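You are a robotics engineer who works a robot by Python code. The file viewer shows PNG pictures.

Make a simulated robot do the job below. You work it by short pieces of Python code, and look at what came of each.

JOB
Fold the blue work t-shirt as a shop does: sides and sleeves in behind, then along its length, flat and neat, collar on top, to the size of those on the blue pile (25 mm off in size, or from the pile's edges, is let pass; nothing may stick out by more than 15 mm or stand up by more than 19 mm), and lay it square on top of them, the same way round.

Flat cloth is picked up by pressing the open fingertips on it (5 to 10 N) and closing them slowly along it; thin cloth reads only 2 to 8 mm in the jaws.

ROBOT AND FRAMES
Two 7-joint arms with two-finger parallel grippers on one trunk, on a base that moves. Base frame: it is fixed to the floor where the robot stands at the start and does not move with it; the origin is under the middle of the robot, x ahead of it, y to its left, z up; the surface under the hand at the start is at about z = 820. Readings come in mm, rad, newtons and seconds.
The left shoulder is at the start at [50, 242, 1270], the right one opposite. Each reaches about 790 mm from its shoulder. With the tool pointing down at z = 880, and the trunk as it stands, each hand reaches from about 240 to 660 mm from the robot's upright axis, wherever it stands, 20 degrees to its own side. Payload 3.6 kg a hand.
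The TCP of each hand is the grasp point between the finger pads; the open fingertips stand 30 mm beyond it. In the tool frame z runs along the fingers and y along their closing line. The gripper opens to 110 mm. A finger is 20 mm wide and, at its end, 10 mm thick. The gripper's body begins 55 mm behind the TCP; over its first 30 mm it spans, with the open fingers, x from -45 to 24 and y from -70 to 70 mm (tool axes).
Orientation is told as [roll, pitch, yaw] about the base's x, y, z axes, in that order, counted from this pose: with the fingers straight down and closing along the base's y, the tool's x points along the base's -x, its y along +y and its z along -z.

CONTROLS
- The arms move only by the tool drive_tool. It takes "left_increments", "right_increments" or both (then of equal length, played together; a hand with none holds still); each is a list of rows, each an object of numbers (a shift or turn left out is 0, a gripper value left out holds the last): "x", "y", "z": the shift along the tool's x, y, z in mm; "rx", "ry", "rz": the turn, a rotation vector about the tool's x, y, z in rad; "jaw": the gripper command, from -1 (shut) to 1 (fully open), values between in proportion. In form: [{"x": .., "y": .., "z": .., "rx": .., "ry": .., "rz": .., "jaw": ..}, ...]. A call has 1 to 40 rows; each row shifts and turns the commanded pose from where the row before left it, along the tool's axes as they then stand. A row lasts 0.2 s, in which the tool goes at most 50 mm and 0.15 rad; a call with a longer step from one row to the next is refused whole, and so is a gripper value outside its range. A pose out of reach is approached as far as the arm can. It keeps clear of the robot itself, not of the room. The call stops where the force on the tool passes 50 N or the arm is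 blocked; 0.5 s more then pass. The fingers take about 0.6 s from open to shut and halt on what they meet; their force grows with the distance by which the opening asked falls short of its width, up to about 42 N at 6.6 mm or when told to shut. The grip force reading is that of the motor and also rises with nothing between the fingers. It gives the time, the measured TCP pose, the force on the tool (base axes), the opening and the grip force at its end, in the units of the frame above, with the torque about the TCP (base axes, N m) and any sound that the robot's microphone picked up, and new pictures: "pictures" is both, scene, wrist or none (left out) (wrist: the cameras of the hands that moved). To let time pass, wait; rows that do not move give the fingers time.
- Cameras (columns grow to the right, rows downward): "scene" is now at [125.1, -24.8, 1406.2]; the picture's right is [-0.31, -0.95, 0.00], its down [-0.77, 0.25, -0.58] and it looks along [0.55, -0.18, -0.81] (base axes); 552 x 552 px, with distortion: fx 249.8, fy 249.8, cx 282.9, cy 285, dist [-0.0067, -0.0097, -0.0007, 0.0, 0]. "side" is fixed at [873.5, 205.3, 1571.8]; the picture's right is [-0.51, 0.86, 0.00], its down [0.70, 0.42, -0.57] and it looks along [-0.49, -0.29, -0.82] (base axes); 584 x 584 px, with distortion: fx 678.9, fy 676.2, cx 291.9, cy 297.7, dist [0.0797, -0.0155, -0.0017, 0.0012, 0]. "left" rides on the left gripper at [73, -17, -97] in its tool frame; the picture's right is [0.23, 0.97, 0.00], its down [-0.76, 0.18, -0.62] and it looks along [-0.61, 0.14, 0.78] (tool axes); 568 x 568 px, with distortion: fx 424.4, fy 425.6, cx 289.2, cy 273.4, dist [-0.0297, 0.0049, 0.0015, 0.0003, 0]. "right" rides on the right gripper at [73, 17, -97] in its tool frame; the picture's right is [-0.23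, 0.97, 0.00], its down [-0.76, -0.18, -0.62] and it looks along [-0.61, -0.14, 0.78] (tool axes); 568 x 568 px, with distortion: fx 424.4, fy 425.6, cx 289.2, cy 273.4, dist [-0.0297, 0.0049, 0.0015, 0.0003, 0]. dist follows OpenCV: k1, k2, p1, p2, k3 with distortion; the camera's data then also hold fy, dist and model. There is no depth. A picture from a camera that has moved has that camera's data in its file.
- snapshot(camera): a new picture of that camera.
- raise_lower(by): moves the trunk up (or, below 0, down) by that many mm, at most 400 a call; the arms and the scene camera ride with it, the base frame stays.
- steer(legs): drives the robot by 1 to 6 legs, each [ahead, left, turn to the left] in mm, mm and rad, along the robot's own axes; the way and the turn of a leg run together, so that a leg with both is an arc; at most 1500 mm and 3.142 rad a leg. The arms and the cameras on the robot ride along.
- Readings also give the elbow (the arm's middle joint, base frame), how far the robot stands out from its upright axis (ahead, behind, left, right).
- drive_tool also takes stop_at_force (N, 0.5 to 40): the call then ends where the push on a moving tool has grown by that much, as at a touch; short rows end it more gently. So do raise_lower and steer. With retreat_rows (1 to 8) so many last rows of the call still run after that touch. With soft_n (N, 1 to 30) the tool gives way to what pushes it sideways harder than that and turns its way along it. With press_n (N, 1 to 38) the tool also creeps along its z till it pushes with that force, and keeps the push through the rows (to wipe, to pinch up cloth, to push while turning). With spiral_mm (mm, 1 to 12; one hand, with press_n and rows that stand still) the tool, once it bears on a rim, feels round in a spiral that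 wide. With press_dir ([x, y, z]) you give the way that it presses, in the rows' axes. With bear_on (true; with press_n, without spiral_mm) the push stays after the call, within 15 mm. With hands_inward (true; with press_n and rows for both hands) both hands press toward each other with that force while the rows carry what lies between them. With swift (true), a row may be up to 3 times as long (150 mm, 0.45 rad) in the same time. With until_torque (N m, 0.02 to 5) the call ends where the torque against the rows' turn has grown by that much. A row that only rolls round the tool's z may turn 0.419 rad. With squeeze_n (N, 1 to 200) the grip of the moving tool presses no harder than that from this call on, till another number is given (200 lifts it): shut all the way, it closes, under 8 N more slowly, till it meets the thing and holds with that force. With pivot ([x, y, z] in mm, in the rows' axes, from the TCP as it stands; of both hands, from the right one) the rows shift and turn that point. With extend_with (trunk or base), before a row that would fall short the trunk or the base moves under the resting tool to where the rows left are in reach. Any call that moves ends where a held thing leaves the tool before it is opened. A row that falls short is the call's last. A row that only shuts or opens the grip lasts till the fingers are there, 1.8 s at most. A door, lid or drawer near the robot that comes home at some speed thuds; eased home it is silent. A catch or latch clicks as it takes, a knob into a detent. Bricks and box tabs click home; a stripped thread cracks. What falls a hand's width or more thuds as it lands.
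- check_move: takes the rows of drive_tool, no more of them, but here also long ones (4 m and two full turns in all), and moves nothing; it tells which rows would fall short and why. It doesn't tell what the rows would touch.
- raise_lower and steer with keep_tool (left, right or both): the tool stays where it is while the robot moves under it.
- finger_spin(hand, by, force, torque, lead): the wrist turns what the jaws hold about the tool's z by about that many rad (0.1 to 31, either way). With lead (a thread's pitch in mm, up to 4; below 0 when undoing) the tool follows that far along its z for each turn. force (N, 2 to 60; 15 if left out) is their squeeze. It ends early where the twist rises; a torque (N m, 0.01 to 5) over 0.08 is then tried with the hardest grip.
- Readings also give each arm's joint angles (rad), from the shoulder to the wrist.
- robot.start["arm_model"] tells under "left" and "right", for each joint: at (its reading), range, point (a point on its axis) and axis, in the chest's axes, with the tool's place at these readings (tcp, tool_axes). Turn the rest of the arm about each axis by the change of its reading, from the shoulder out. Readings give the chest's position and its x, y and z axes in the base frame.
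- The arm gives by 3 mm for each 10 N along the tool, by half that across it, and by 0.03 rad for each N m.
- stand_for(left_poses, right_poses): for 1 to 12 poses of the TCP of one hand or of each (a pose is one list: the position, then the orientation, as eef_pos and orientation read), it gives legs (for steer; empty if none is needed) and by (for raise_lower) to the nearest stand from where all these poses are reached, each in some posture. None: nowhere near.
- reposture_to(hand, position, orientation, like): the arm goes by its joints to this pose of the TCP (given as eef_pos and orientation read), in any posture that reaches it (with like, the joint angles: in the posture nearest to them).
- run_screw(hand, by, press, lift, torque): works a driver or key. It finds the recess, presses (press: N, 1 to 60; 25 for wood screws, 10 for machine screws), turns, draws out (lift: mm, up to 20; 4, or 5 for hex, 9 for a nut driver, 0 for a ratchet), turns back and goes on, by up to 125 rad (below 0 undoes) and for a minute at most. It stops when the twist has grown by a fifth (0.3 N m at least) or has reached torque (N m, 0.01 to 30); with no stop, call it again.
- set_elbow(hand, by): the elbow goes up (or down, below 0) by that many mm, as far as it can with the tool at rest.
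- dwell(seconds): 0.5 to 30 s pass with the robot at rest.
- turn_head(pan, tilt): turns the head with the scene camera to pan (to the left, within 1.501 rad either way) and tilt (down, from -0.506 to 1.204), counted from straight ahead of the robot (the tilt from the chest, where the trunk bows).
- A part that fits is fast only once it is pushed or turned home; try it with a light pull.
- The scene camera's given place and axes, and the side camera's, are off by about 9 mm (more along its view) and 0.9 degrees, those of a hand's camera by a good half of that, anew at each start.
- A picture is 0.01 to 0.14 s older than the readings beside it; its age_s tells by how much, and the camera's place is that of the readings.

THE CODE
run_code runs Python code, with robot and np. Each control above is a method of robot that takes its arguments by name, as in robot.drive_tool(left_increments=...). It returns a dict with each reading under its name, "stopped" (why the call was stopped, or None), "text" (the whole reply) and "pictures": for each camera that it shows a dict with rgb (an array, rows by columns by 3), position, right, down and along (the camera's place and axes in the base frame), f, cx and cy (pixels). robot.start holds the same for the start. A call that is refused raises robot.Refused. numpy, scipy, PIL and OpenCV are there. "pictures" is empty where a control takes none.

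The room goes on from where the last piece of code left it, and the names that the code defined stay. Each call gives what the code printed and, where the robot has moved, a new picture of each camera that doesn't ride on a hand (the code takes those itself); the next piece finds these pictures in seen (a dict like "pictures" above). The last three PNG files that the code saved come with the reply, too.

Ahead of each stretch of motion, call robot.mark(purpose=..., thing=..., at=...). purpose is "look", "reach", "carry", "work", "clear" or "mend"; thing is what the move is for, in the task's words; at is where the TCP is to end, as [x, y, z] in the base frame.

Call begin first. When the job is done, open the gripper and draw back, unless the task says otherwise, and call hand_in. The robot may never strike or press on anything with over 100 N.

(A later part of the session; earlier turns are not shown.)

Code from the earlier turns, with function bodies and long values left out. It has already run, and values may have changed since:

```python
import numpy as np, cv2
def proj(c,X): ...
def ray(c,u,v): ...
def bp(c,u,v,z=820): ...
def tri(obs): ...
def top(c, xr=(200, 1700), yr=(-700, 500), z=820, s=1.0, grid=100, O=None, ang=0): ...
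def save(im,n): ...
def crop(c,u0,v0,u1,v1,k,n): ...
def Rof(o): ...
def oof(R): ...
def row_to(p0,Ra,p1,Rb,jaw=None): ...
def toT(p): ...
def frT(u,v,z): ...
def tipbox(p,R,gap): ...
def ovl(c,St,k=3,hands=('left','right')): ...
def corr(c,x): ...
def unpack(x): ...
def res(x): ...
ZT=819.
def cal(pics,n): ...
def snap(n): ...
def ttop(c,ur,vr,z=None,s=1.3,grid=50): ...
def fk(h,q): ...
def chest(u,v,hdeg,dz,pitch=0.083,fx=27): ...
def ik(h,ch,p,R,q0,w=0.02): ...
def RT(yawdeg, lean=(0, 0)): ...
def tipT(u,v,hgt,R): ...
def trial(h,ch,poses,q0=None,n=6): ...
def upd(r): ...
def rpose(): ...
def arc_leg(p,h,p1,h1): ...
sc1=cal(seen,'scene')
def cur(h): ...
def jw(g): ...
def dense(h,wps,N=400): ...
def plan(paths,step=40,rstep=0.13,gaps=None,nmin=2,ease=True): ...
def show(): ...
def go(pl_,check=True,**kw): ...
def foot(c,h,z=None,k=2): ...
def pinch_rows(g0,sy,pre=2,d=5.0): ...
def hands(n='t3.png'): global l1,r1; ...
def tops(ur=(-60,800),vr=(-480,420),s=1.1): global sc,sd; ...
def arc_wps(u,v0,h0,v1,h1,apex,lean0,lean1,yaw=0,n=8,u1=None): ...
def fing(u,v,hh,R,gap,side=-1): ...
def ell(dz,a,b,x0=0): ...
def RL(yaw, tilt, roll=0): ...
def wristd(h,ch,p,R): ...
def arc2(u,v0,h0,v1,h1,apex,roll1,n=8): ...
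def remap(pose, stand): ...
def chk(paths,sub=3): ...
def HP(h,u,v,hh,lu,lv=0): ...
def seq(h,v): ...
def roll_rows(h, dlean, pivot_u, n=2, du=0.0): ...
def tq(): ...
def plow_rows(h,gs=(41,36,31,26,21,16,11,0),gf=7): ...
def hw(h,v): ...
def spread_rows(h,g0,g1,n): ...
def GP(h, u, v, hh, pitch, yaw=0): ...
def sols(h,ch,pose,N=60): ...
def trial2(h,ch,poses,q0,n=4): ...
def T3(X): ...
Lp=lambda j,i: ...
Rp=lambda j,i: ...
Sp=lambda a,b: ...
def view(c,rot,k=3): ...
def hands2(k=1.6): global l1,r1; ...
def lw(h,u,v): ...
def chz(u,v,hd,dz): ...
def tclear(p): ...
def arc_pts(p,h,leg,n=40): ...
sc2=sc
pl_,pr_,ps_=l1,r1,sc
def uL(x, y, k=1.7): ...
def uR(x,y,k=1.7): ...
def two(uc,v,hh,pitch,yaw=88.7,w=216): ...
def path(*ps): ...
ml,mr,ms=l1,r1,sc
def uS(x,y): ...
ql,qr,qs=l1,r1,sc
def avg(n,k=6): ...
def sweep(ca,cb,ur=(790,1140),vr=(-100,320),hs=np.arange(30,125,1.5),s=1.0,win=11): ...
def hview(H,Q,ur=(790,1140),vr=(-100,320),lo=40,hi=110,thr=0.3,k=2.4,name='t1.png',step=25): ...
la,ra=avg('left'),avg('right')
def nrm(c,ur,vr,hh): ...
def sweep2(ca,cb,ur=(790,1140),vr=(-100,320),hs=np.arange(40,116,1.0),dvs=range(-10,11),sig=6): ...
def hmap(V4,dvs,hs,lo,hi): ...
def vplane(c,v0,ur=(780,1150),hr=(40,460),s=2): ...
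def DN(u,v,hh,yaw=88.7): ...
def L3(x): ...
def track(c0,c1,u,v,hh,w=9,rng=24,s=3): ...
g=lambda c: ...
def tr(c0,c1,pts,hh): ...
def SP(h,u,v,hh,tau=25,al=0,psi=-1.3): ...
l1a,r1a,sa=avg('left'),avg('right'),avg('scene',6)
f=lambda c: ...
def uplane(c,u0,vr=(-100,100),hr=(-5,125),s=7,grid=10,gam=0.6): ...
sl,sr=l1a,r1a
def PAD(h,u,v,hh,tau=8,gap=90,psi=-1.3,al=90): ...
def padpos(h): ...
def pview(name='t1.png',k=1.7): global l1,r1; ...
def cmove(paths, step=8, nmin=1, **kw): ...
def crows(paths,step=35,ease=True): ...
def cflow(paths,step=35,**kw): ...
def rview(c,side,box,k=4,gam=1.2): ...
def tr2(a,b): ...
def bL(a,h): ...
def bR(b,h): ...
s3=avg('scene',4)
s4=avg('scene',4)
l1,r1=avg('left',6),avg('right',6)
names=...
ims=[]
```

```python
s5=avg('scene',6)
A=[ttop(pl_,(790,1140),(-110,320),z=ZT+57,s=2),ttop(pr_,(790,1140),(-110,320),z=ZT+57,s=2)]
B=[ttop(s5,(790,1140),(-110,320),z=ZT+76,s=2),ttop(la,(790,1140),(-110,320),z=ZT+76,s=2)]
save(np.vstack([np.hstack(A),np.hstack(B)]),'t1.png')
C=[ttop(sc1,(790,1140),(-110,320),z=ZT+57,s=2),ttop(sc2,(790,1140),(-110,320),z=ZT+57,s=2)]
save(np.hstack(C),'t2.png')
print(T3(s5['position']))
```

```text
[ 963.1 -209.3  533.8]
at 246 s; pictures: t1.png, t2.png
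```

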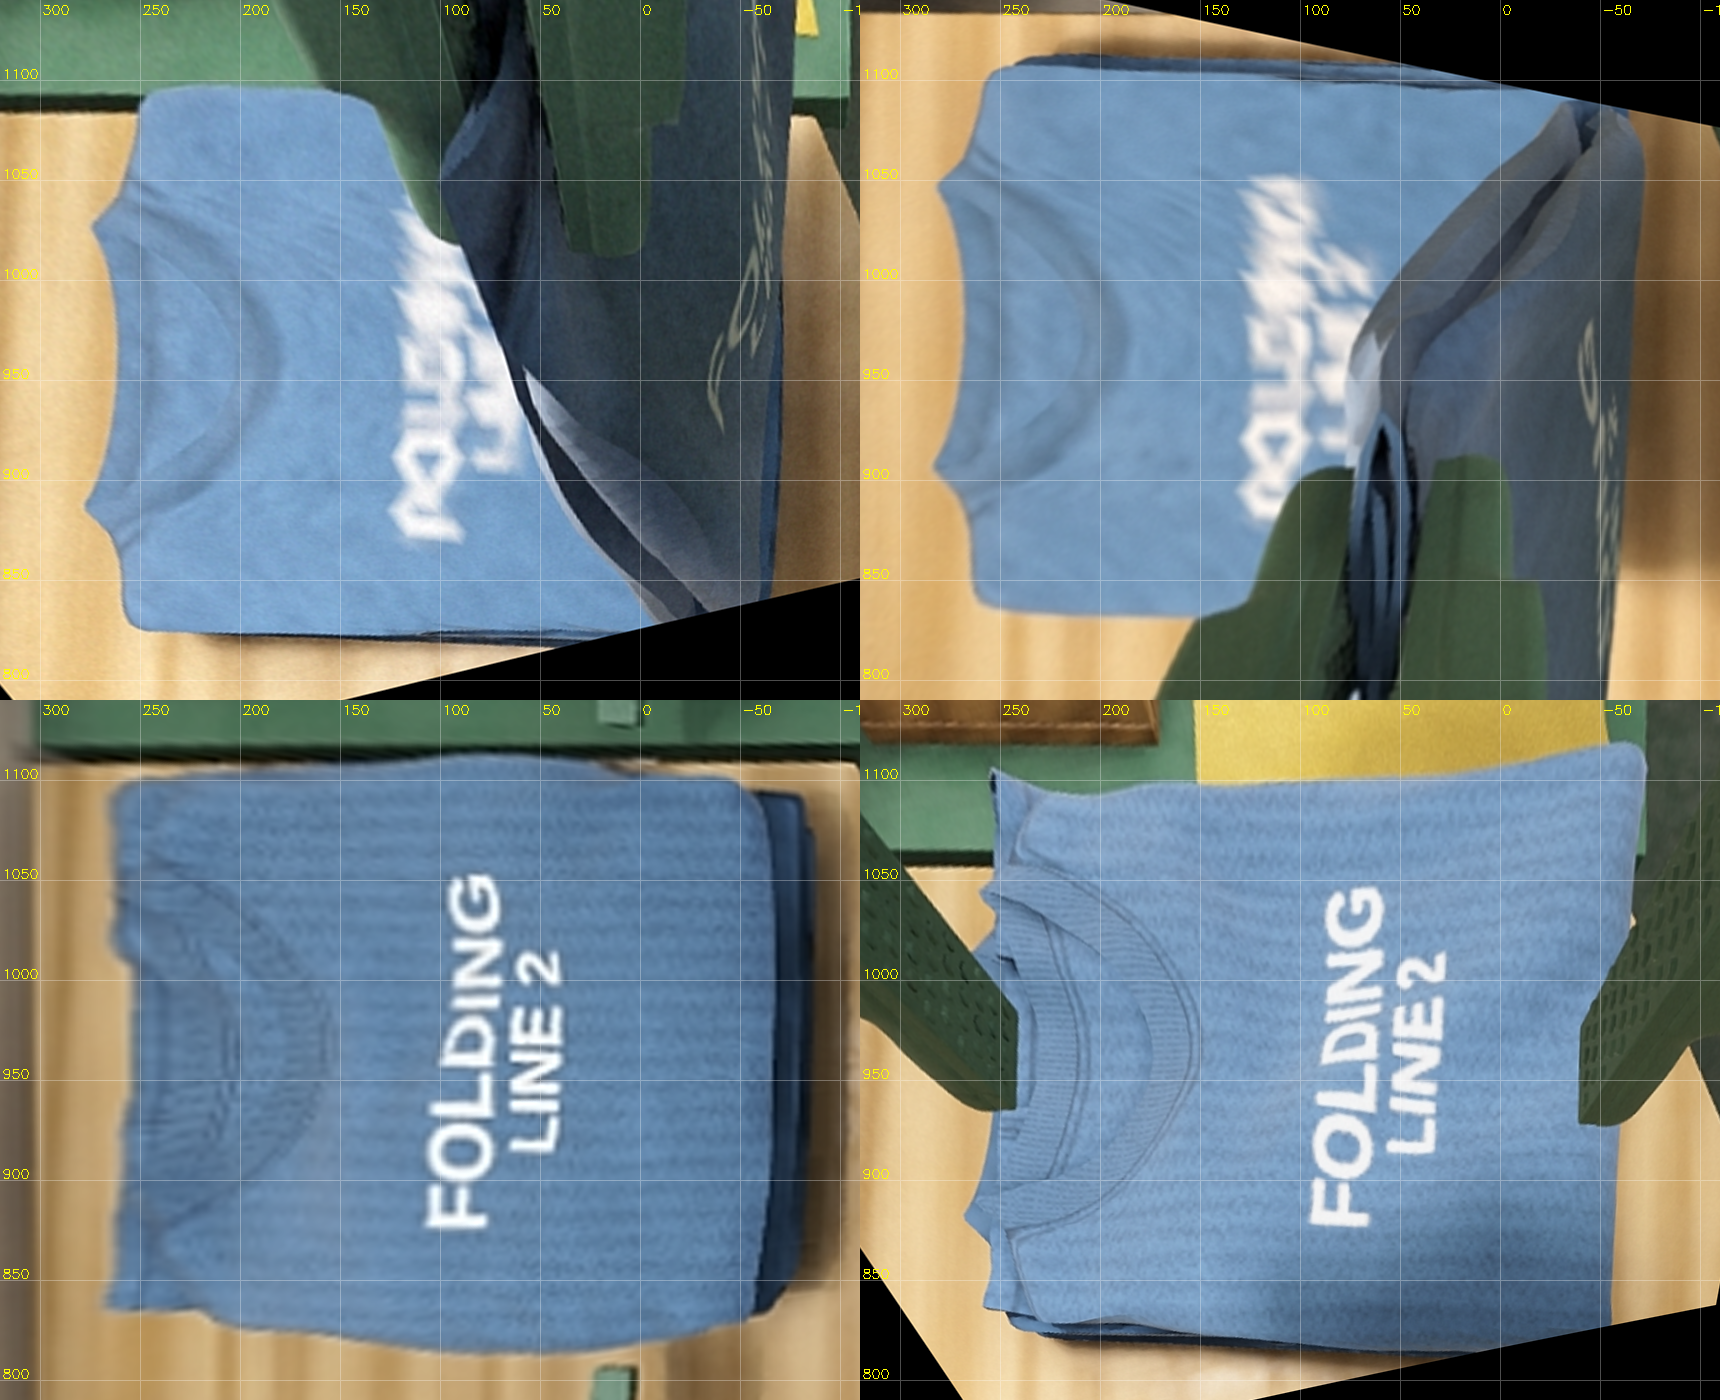

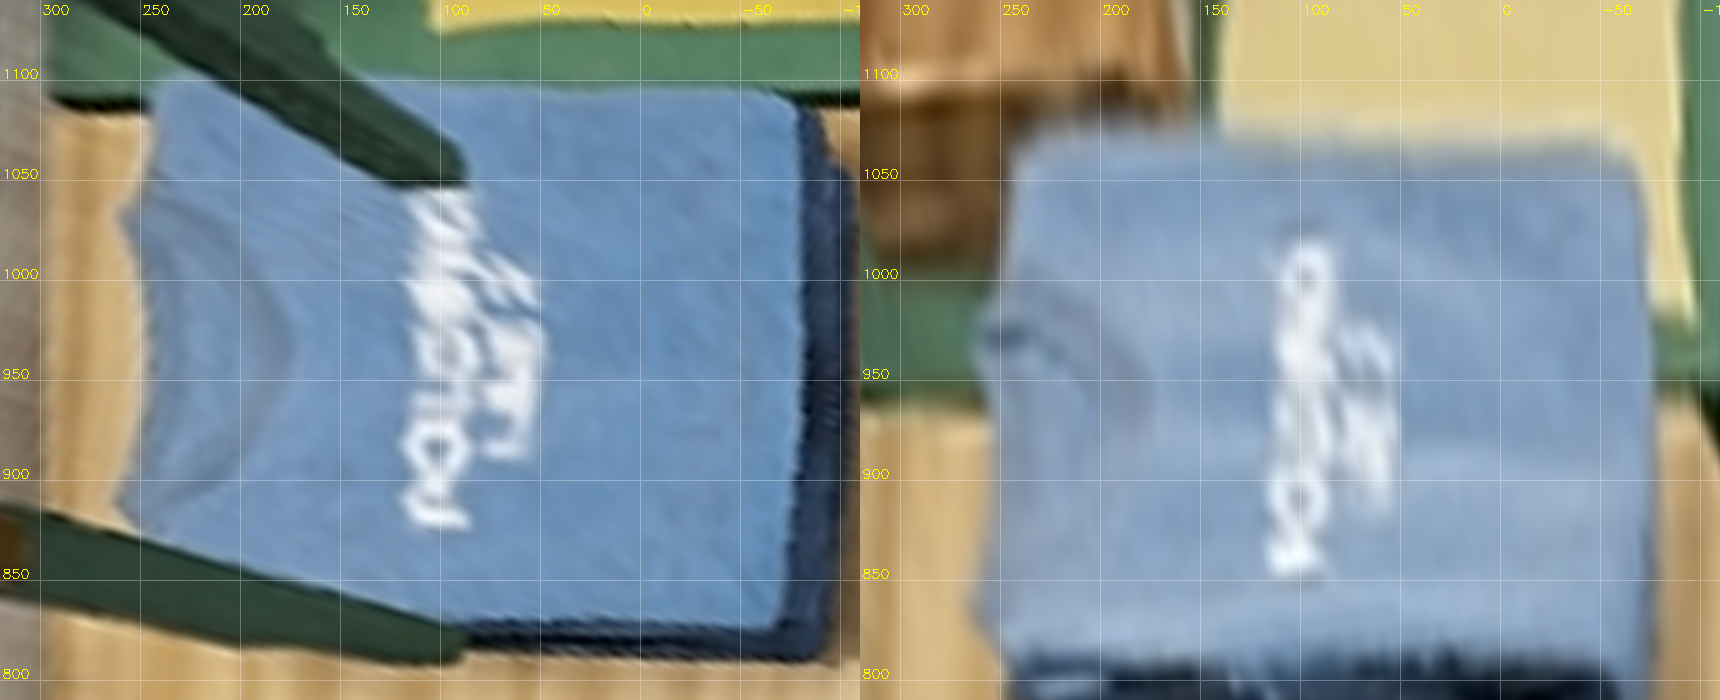

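```python
robot.mark(purpose='reach',thing='shoulder corners of the blue work t-shirt',at=[float(x) for x in frT(825,200,ZT+140)])
cflow(dict(left=[(800,110,84),(826,185,97),(850,201,88)],right=[(1127,105,82),(1103,183,94),(1080,201,85)]),step=35)
l1,r1=avg('left',6),avg('right',6)
save(rview(l1,'left',(150,260,568,568),4),'t1.png'); save(rview(r1,'right',(0,260,418,568),4),'t2.png')
s6=avg('scene',6); save(ttop(s6,(790,1140),(100,320),z=ZT+72,s=4),'t3.png')
```

```text
left tip [857.8 199.1] h 141.7 F [-2.1, -0.8, 0.7] gap 90.5 grip 0.0 q [ 0.81  0.4  -0.52  1.    2.58 -1.72  0.51] elb [611. -83.] 1024.1
right tip [1072.4  199.9] h 138.1 F [-0.8, -1.3, -1.5] gap 89.8 grip 0.0 q [ 0.76  0.46 -0.52  1.09  2.56 -1.61  0.49] elb [1330.  -91.] 1016.9
stopped None t 248.9
["left joints allow a turn about the tool's z of: [4.189, -2.618]", "right joints allow a turn about the tool's z of: [2.618, -4.189]"]
pad [array([850. , 199.6,  87. ]), array([1080.1,  199.5,   83.7])]
at 249 s; pictures: scene, side, t1.png, t2.png, t3.png
```

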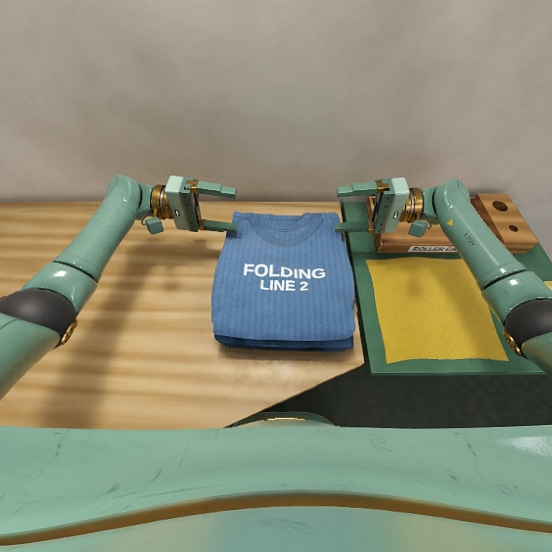

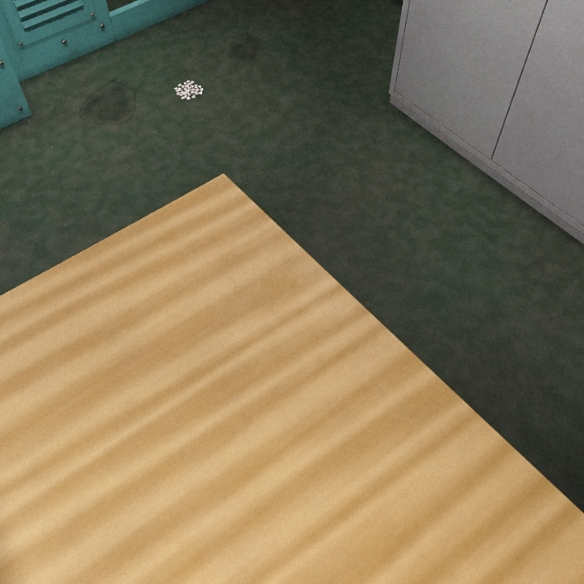

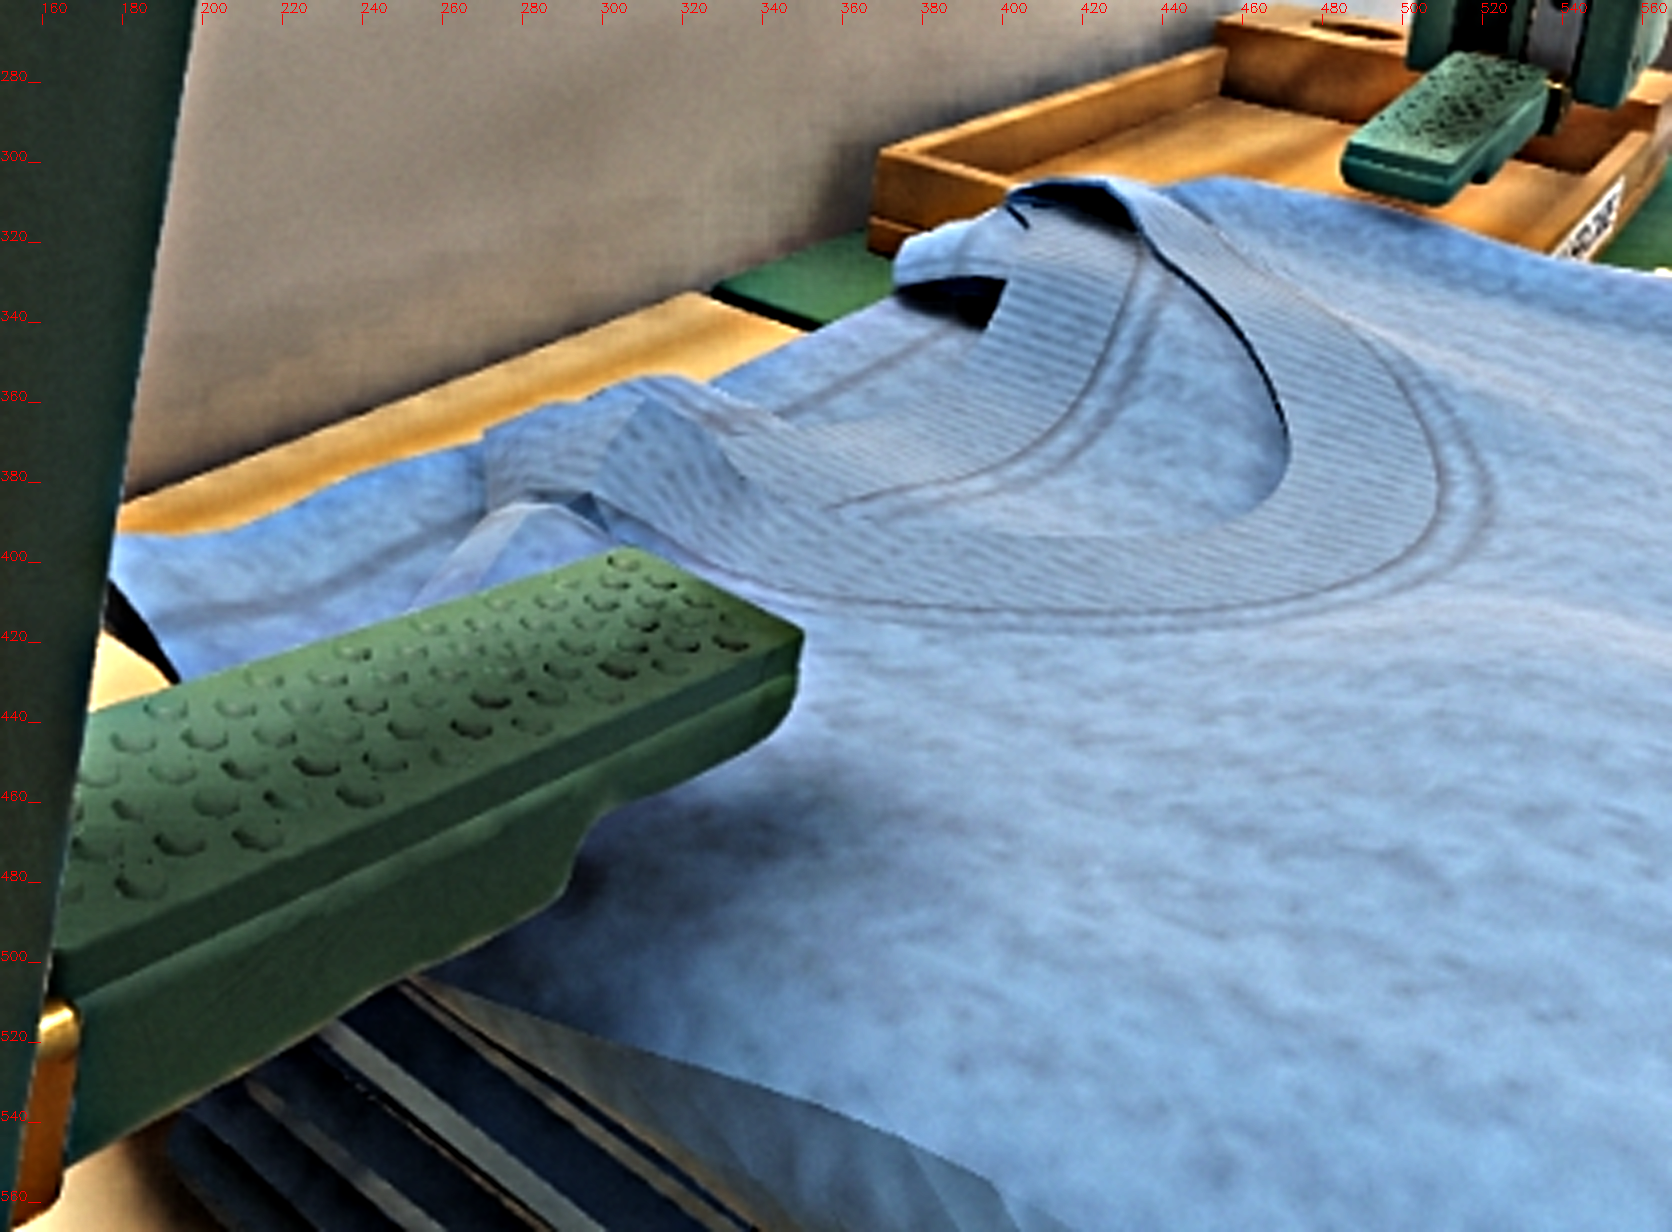

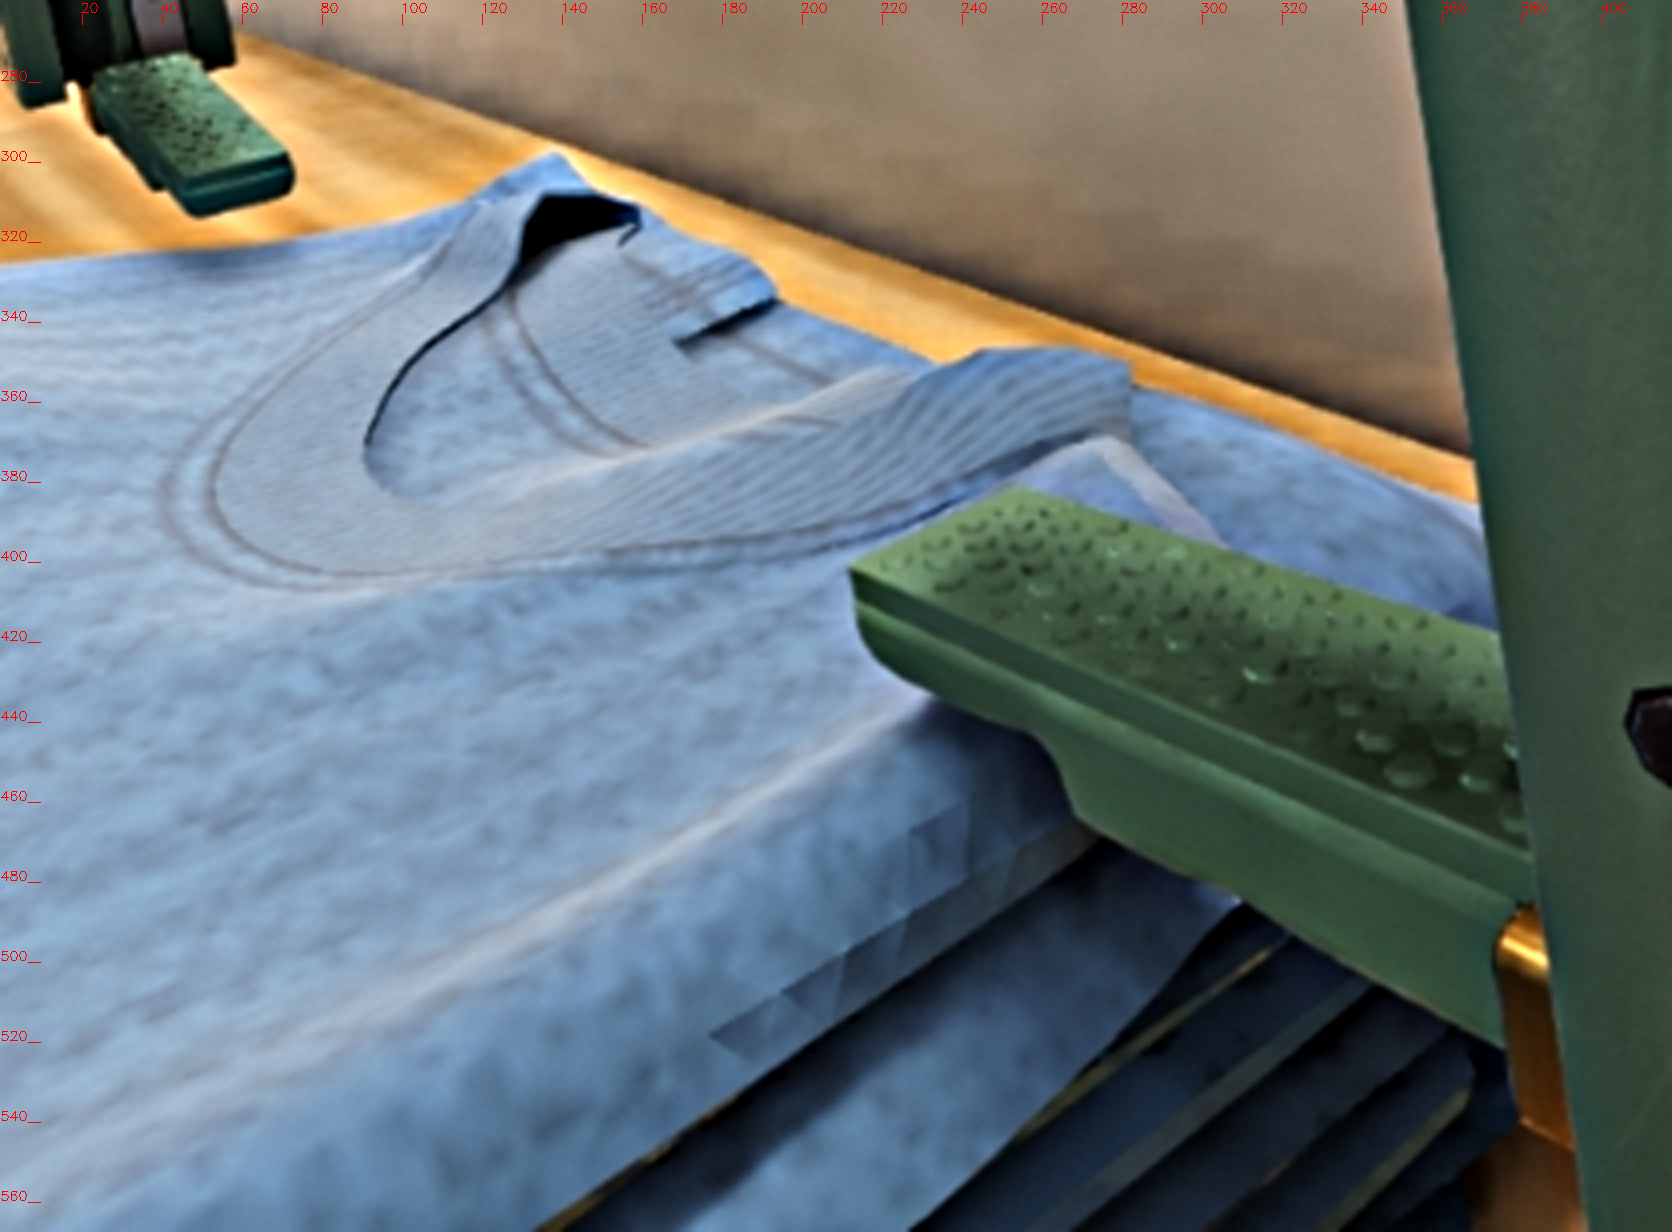

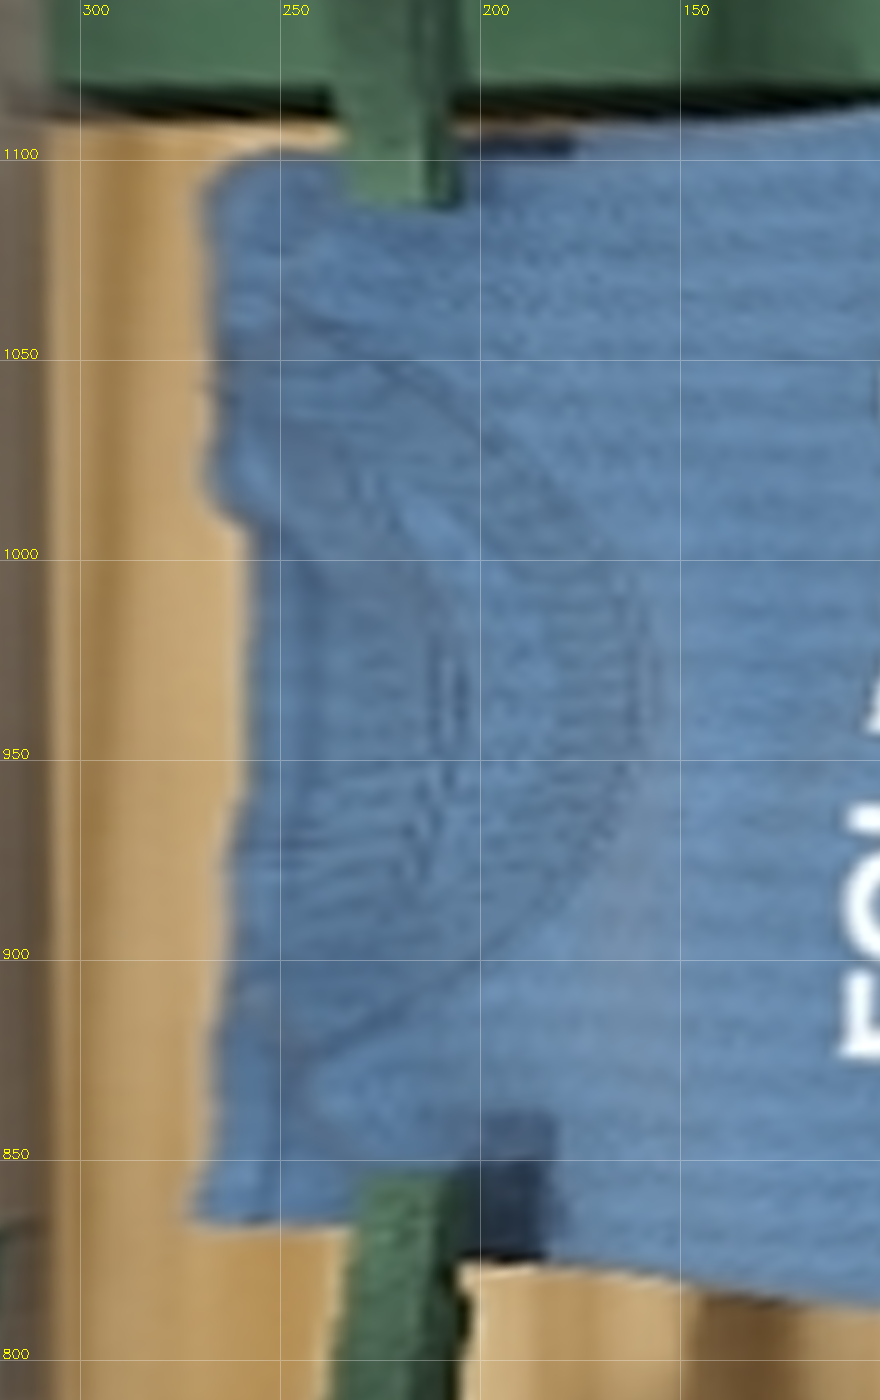

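```python
robot.mark(purpose='work',thing='shoulder corners of the blue work t-shirt: draw the top half smooth',at=[float(x) for x in frT(825,240,ZT+120)])
cmove(dict(left=[(850,206,74),(850,206,66.5)],right=[(1080,209,70),(1080,209,62)]),step=[8,3])
s6=avg('scene',4)
pview('t3.png')
```

```text
left tip [858.1 204. ] h 122.6 F [-3.0, -1.3, 6.8] gap 89.8 grip 0.1 q [ 0.84  0.36 -0.51  0.87  2.58 -1.77  0.45] elb [624. -75.] 1026.0
right tip [1071.8  208. ] h 117.4 F [-0.9, -1.6, 2.3] gap 89.3 grip 0.0 q [ 0.79  0.41 -0.52  0.95  2.57 -1.66  0.43] elb [1315.  -81.] 1018.8
stopped None t 250.6
["left joints allow a turn about the tool's z of: [3.84, -2.618]", "right joints allow a turn about the tool's z of: [2.618, -3.84]"]
pad [array([850.6, 204.6,  68.2]), array([1079.3,  207.7,   63.2])]
at 251 s; pictures: scene, side, t3.png
```

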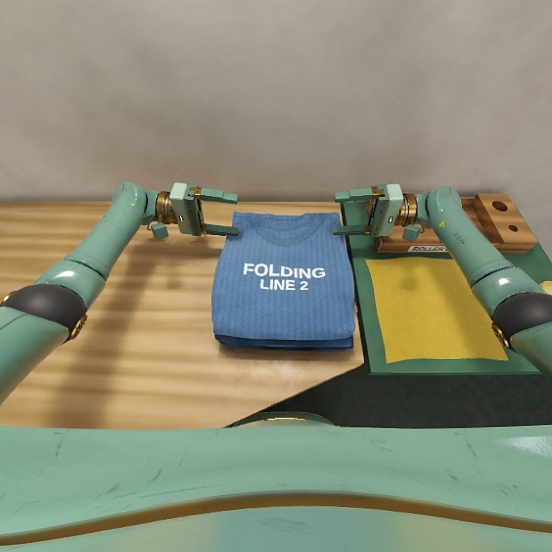

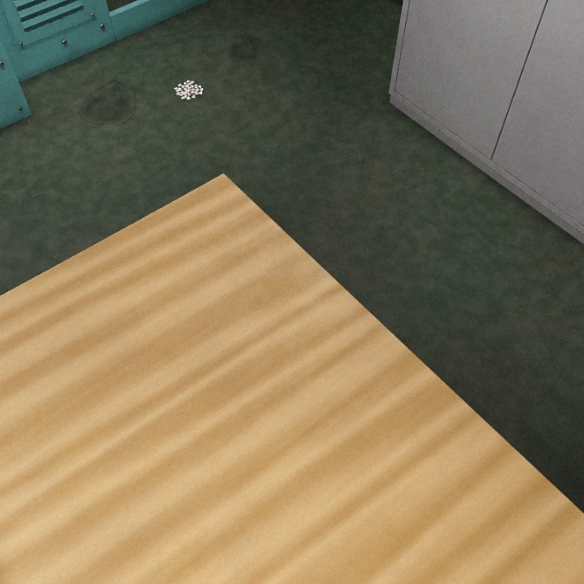

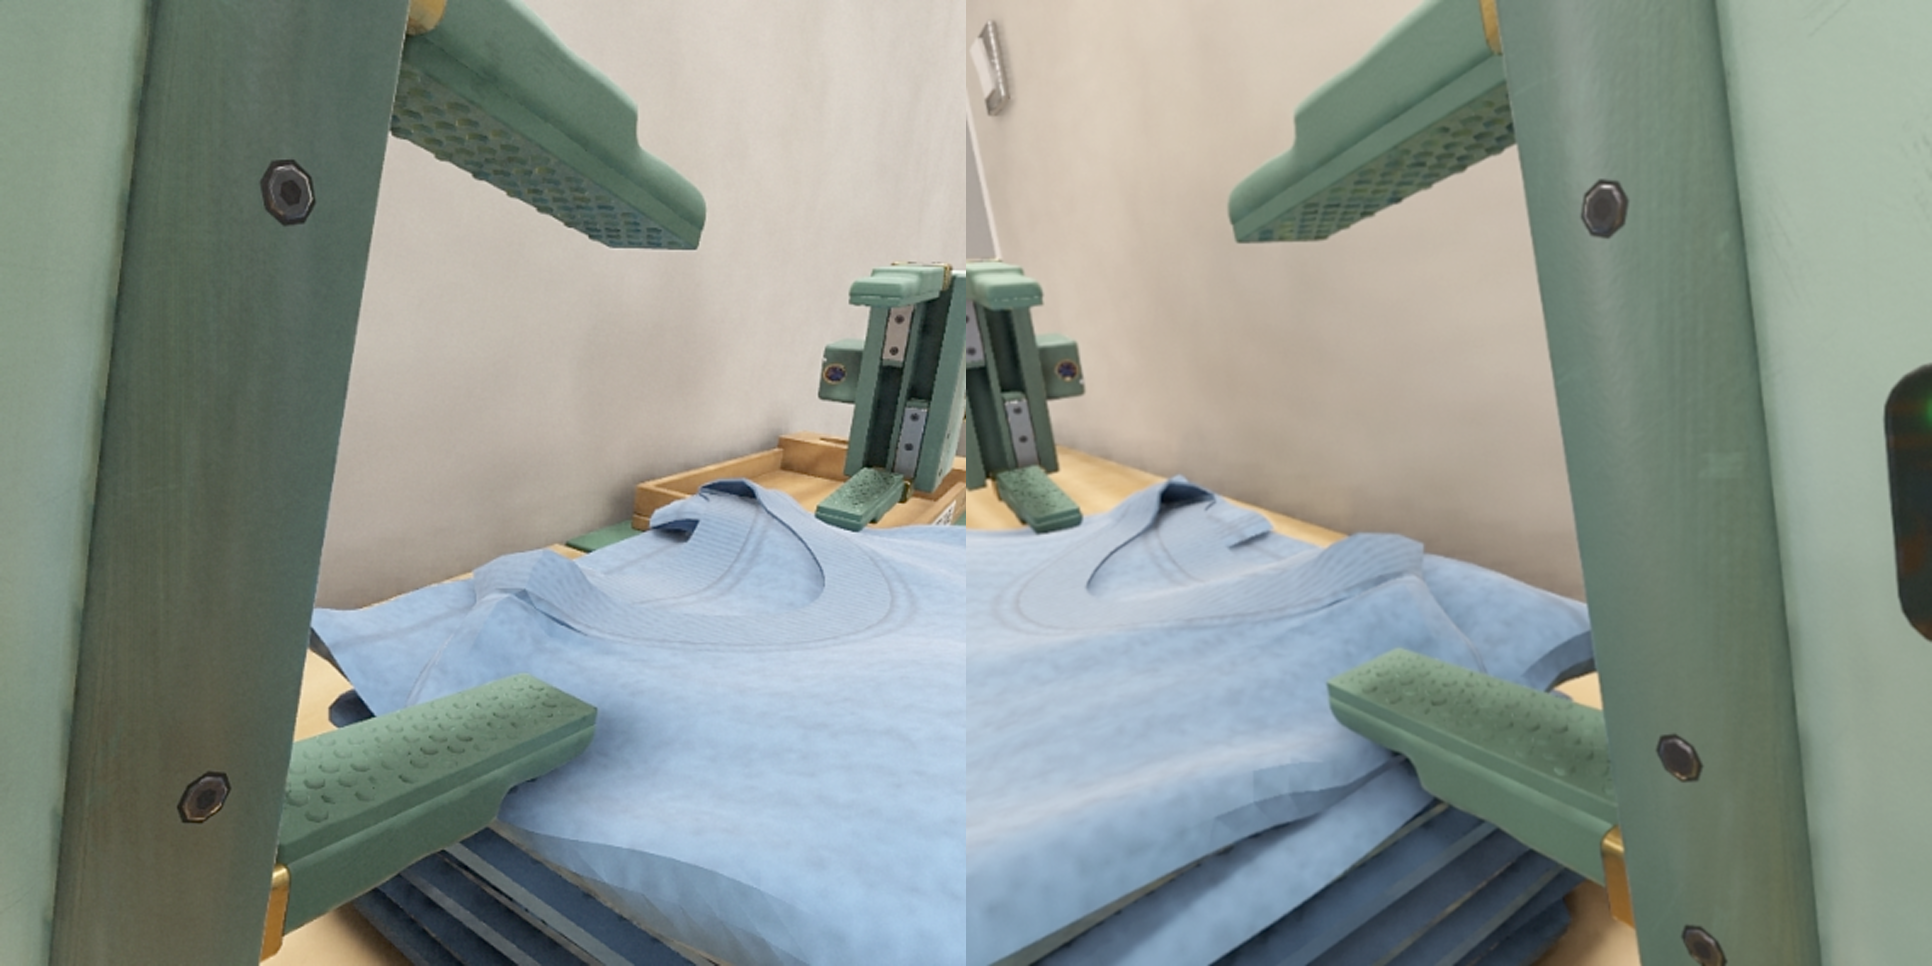

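```python
cmove(dict(left=[(850.6,226,66.6)],right=[(1080.4,229,60.6)]),step=4)
s7=avg('scene',4)
save(np.hstack([ttop(c,(760,1170),(-130,350),z=ZT+72,s=1.9) for c in (s6,s7)]),'t1.png'); pview('t3.png')
```

```text
left tip [858.8 222.6] h 122.2 F [-3.2, -2.4, 4.0] gap 90.0 grip 0.0 q [ 0.92  0.28 -0.44  0.68  2.54 -1.87  0.44] elb [646. -52.] 1041.0
right tip [1071.9  225.9] h 116.2 F [-1.4, -3.3, 2.4] gap 89.3 grip 0.1 q [ 0.87  0.33 -0.46  0.76  2.54 -1.77  0.43] elb [1293.  -59.] 1031.0
stopped None t 252.2
["left joints allow a turn about the tool's z of: [3.665, -2.618]", "right joints allow a turn about the tool's z of: [2.618, -3.665]"]
pad [array([851.3, 223. ,  67.7]), array([1079.4,  225.4,   62. ])]
at 252 s; pictures: scene, side, t1.png, t3.png
```

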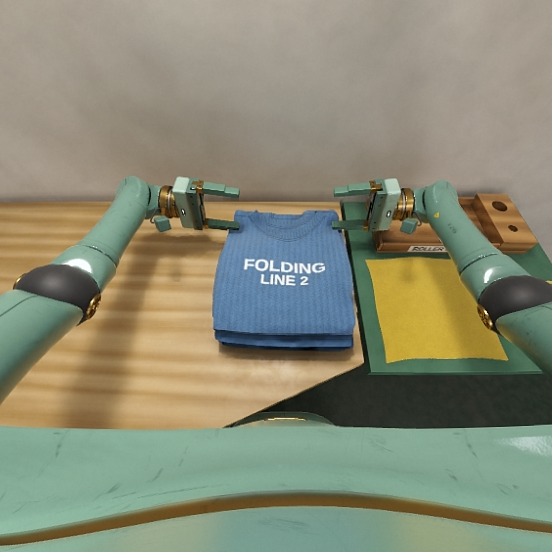

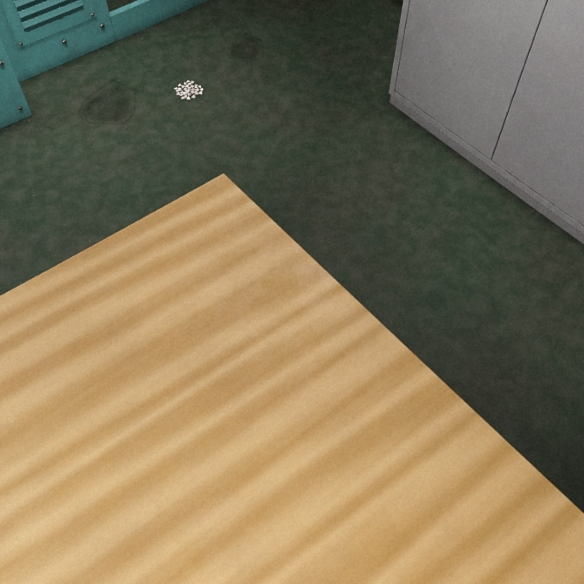

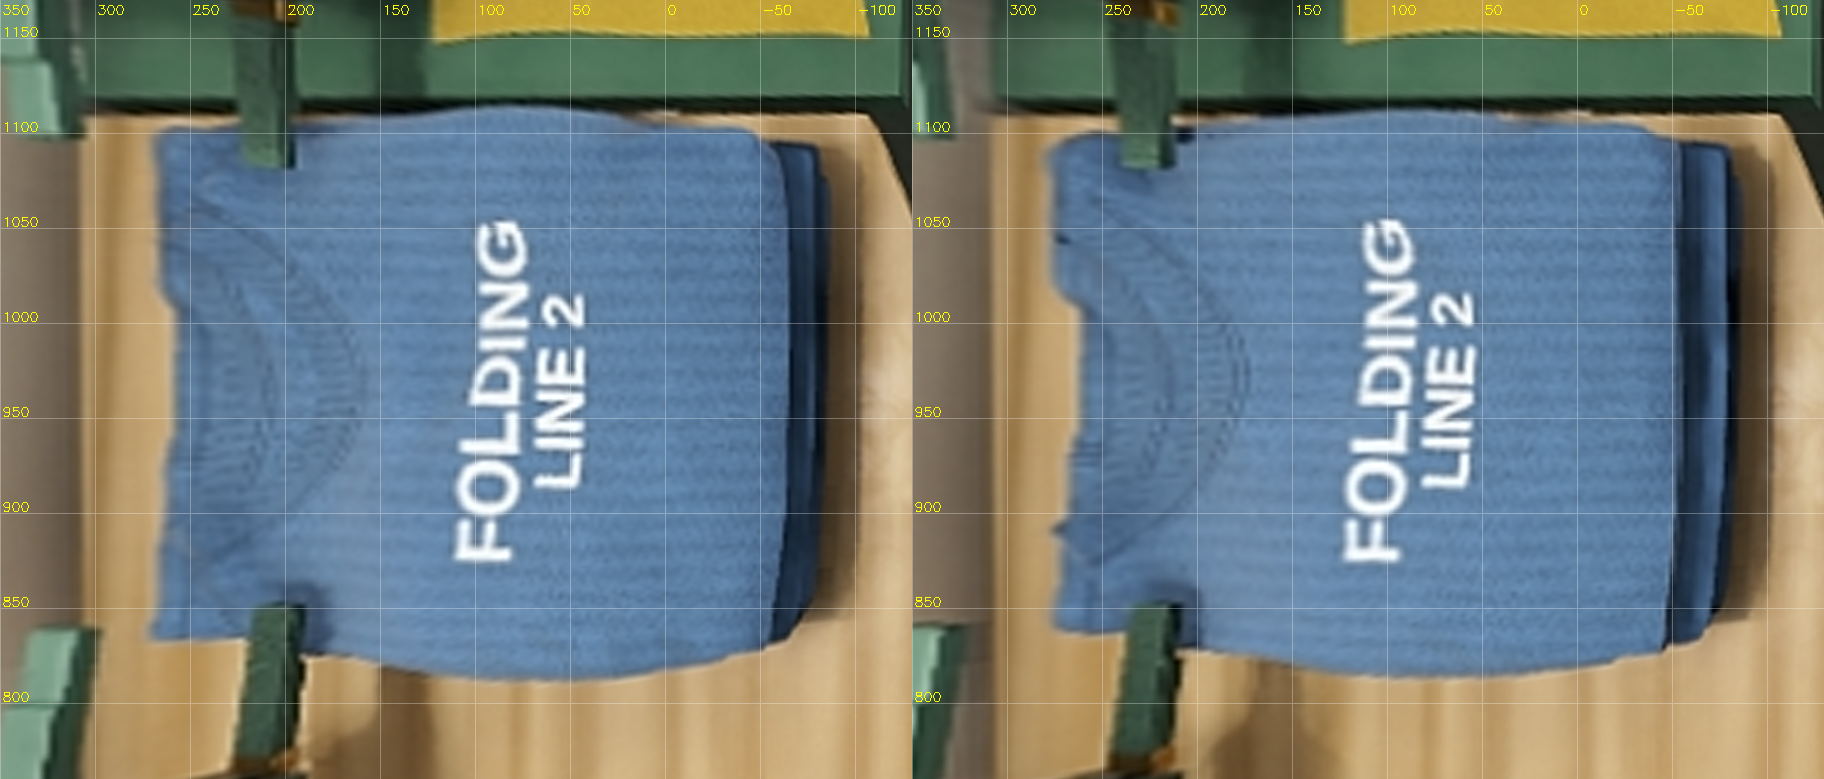

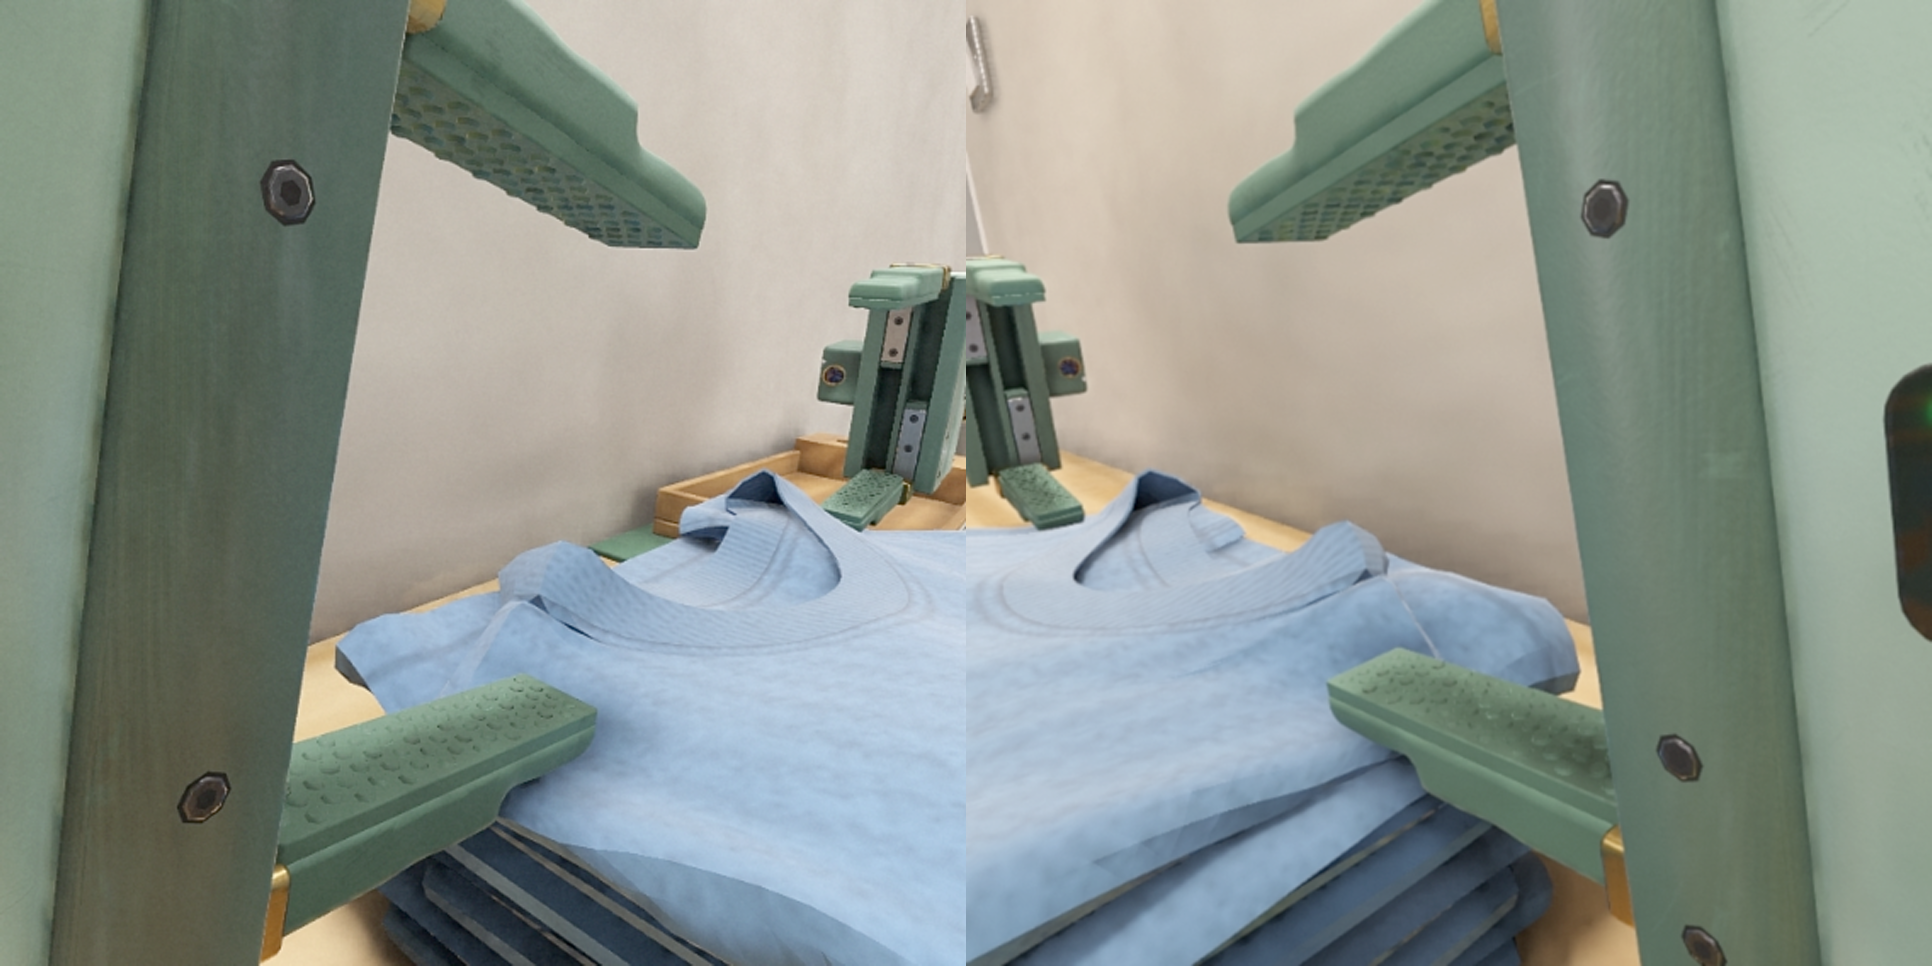

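```python
f=lambda c:cv2.resize(np.clip((c['rgb']/255.)**0.55*255,0,255).astype(np.uint8)[::-1,::-1][200:],None,fx=1.7,fy=1.7,interpolation=cv2.INTER_CUBIC)
save(np.vstack([np.hstack([f(l1a),f(r1a)]),np.hstack([f(sl),f(sr)])]),'t1.png')
g=lambda c:cv2.resize(np.clip((c['rgb']/255.)**0.6*255,0,255).astype(np.uint8),None,fx=1.7,fy=1.7,interpolation=cv2.INTER_CUBIC)
save(np.vstack([np.hstack([g(ml),g(mr)]),np.hstack([g(ql),g(qr)])]),'t2.png')
save(np.hstack([g(ps_),g(ms)]),'t3.png')
```

```text
at 252 s; pictures: t1.png, t2.png, t3.png
```

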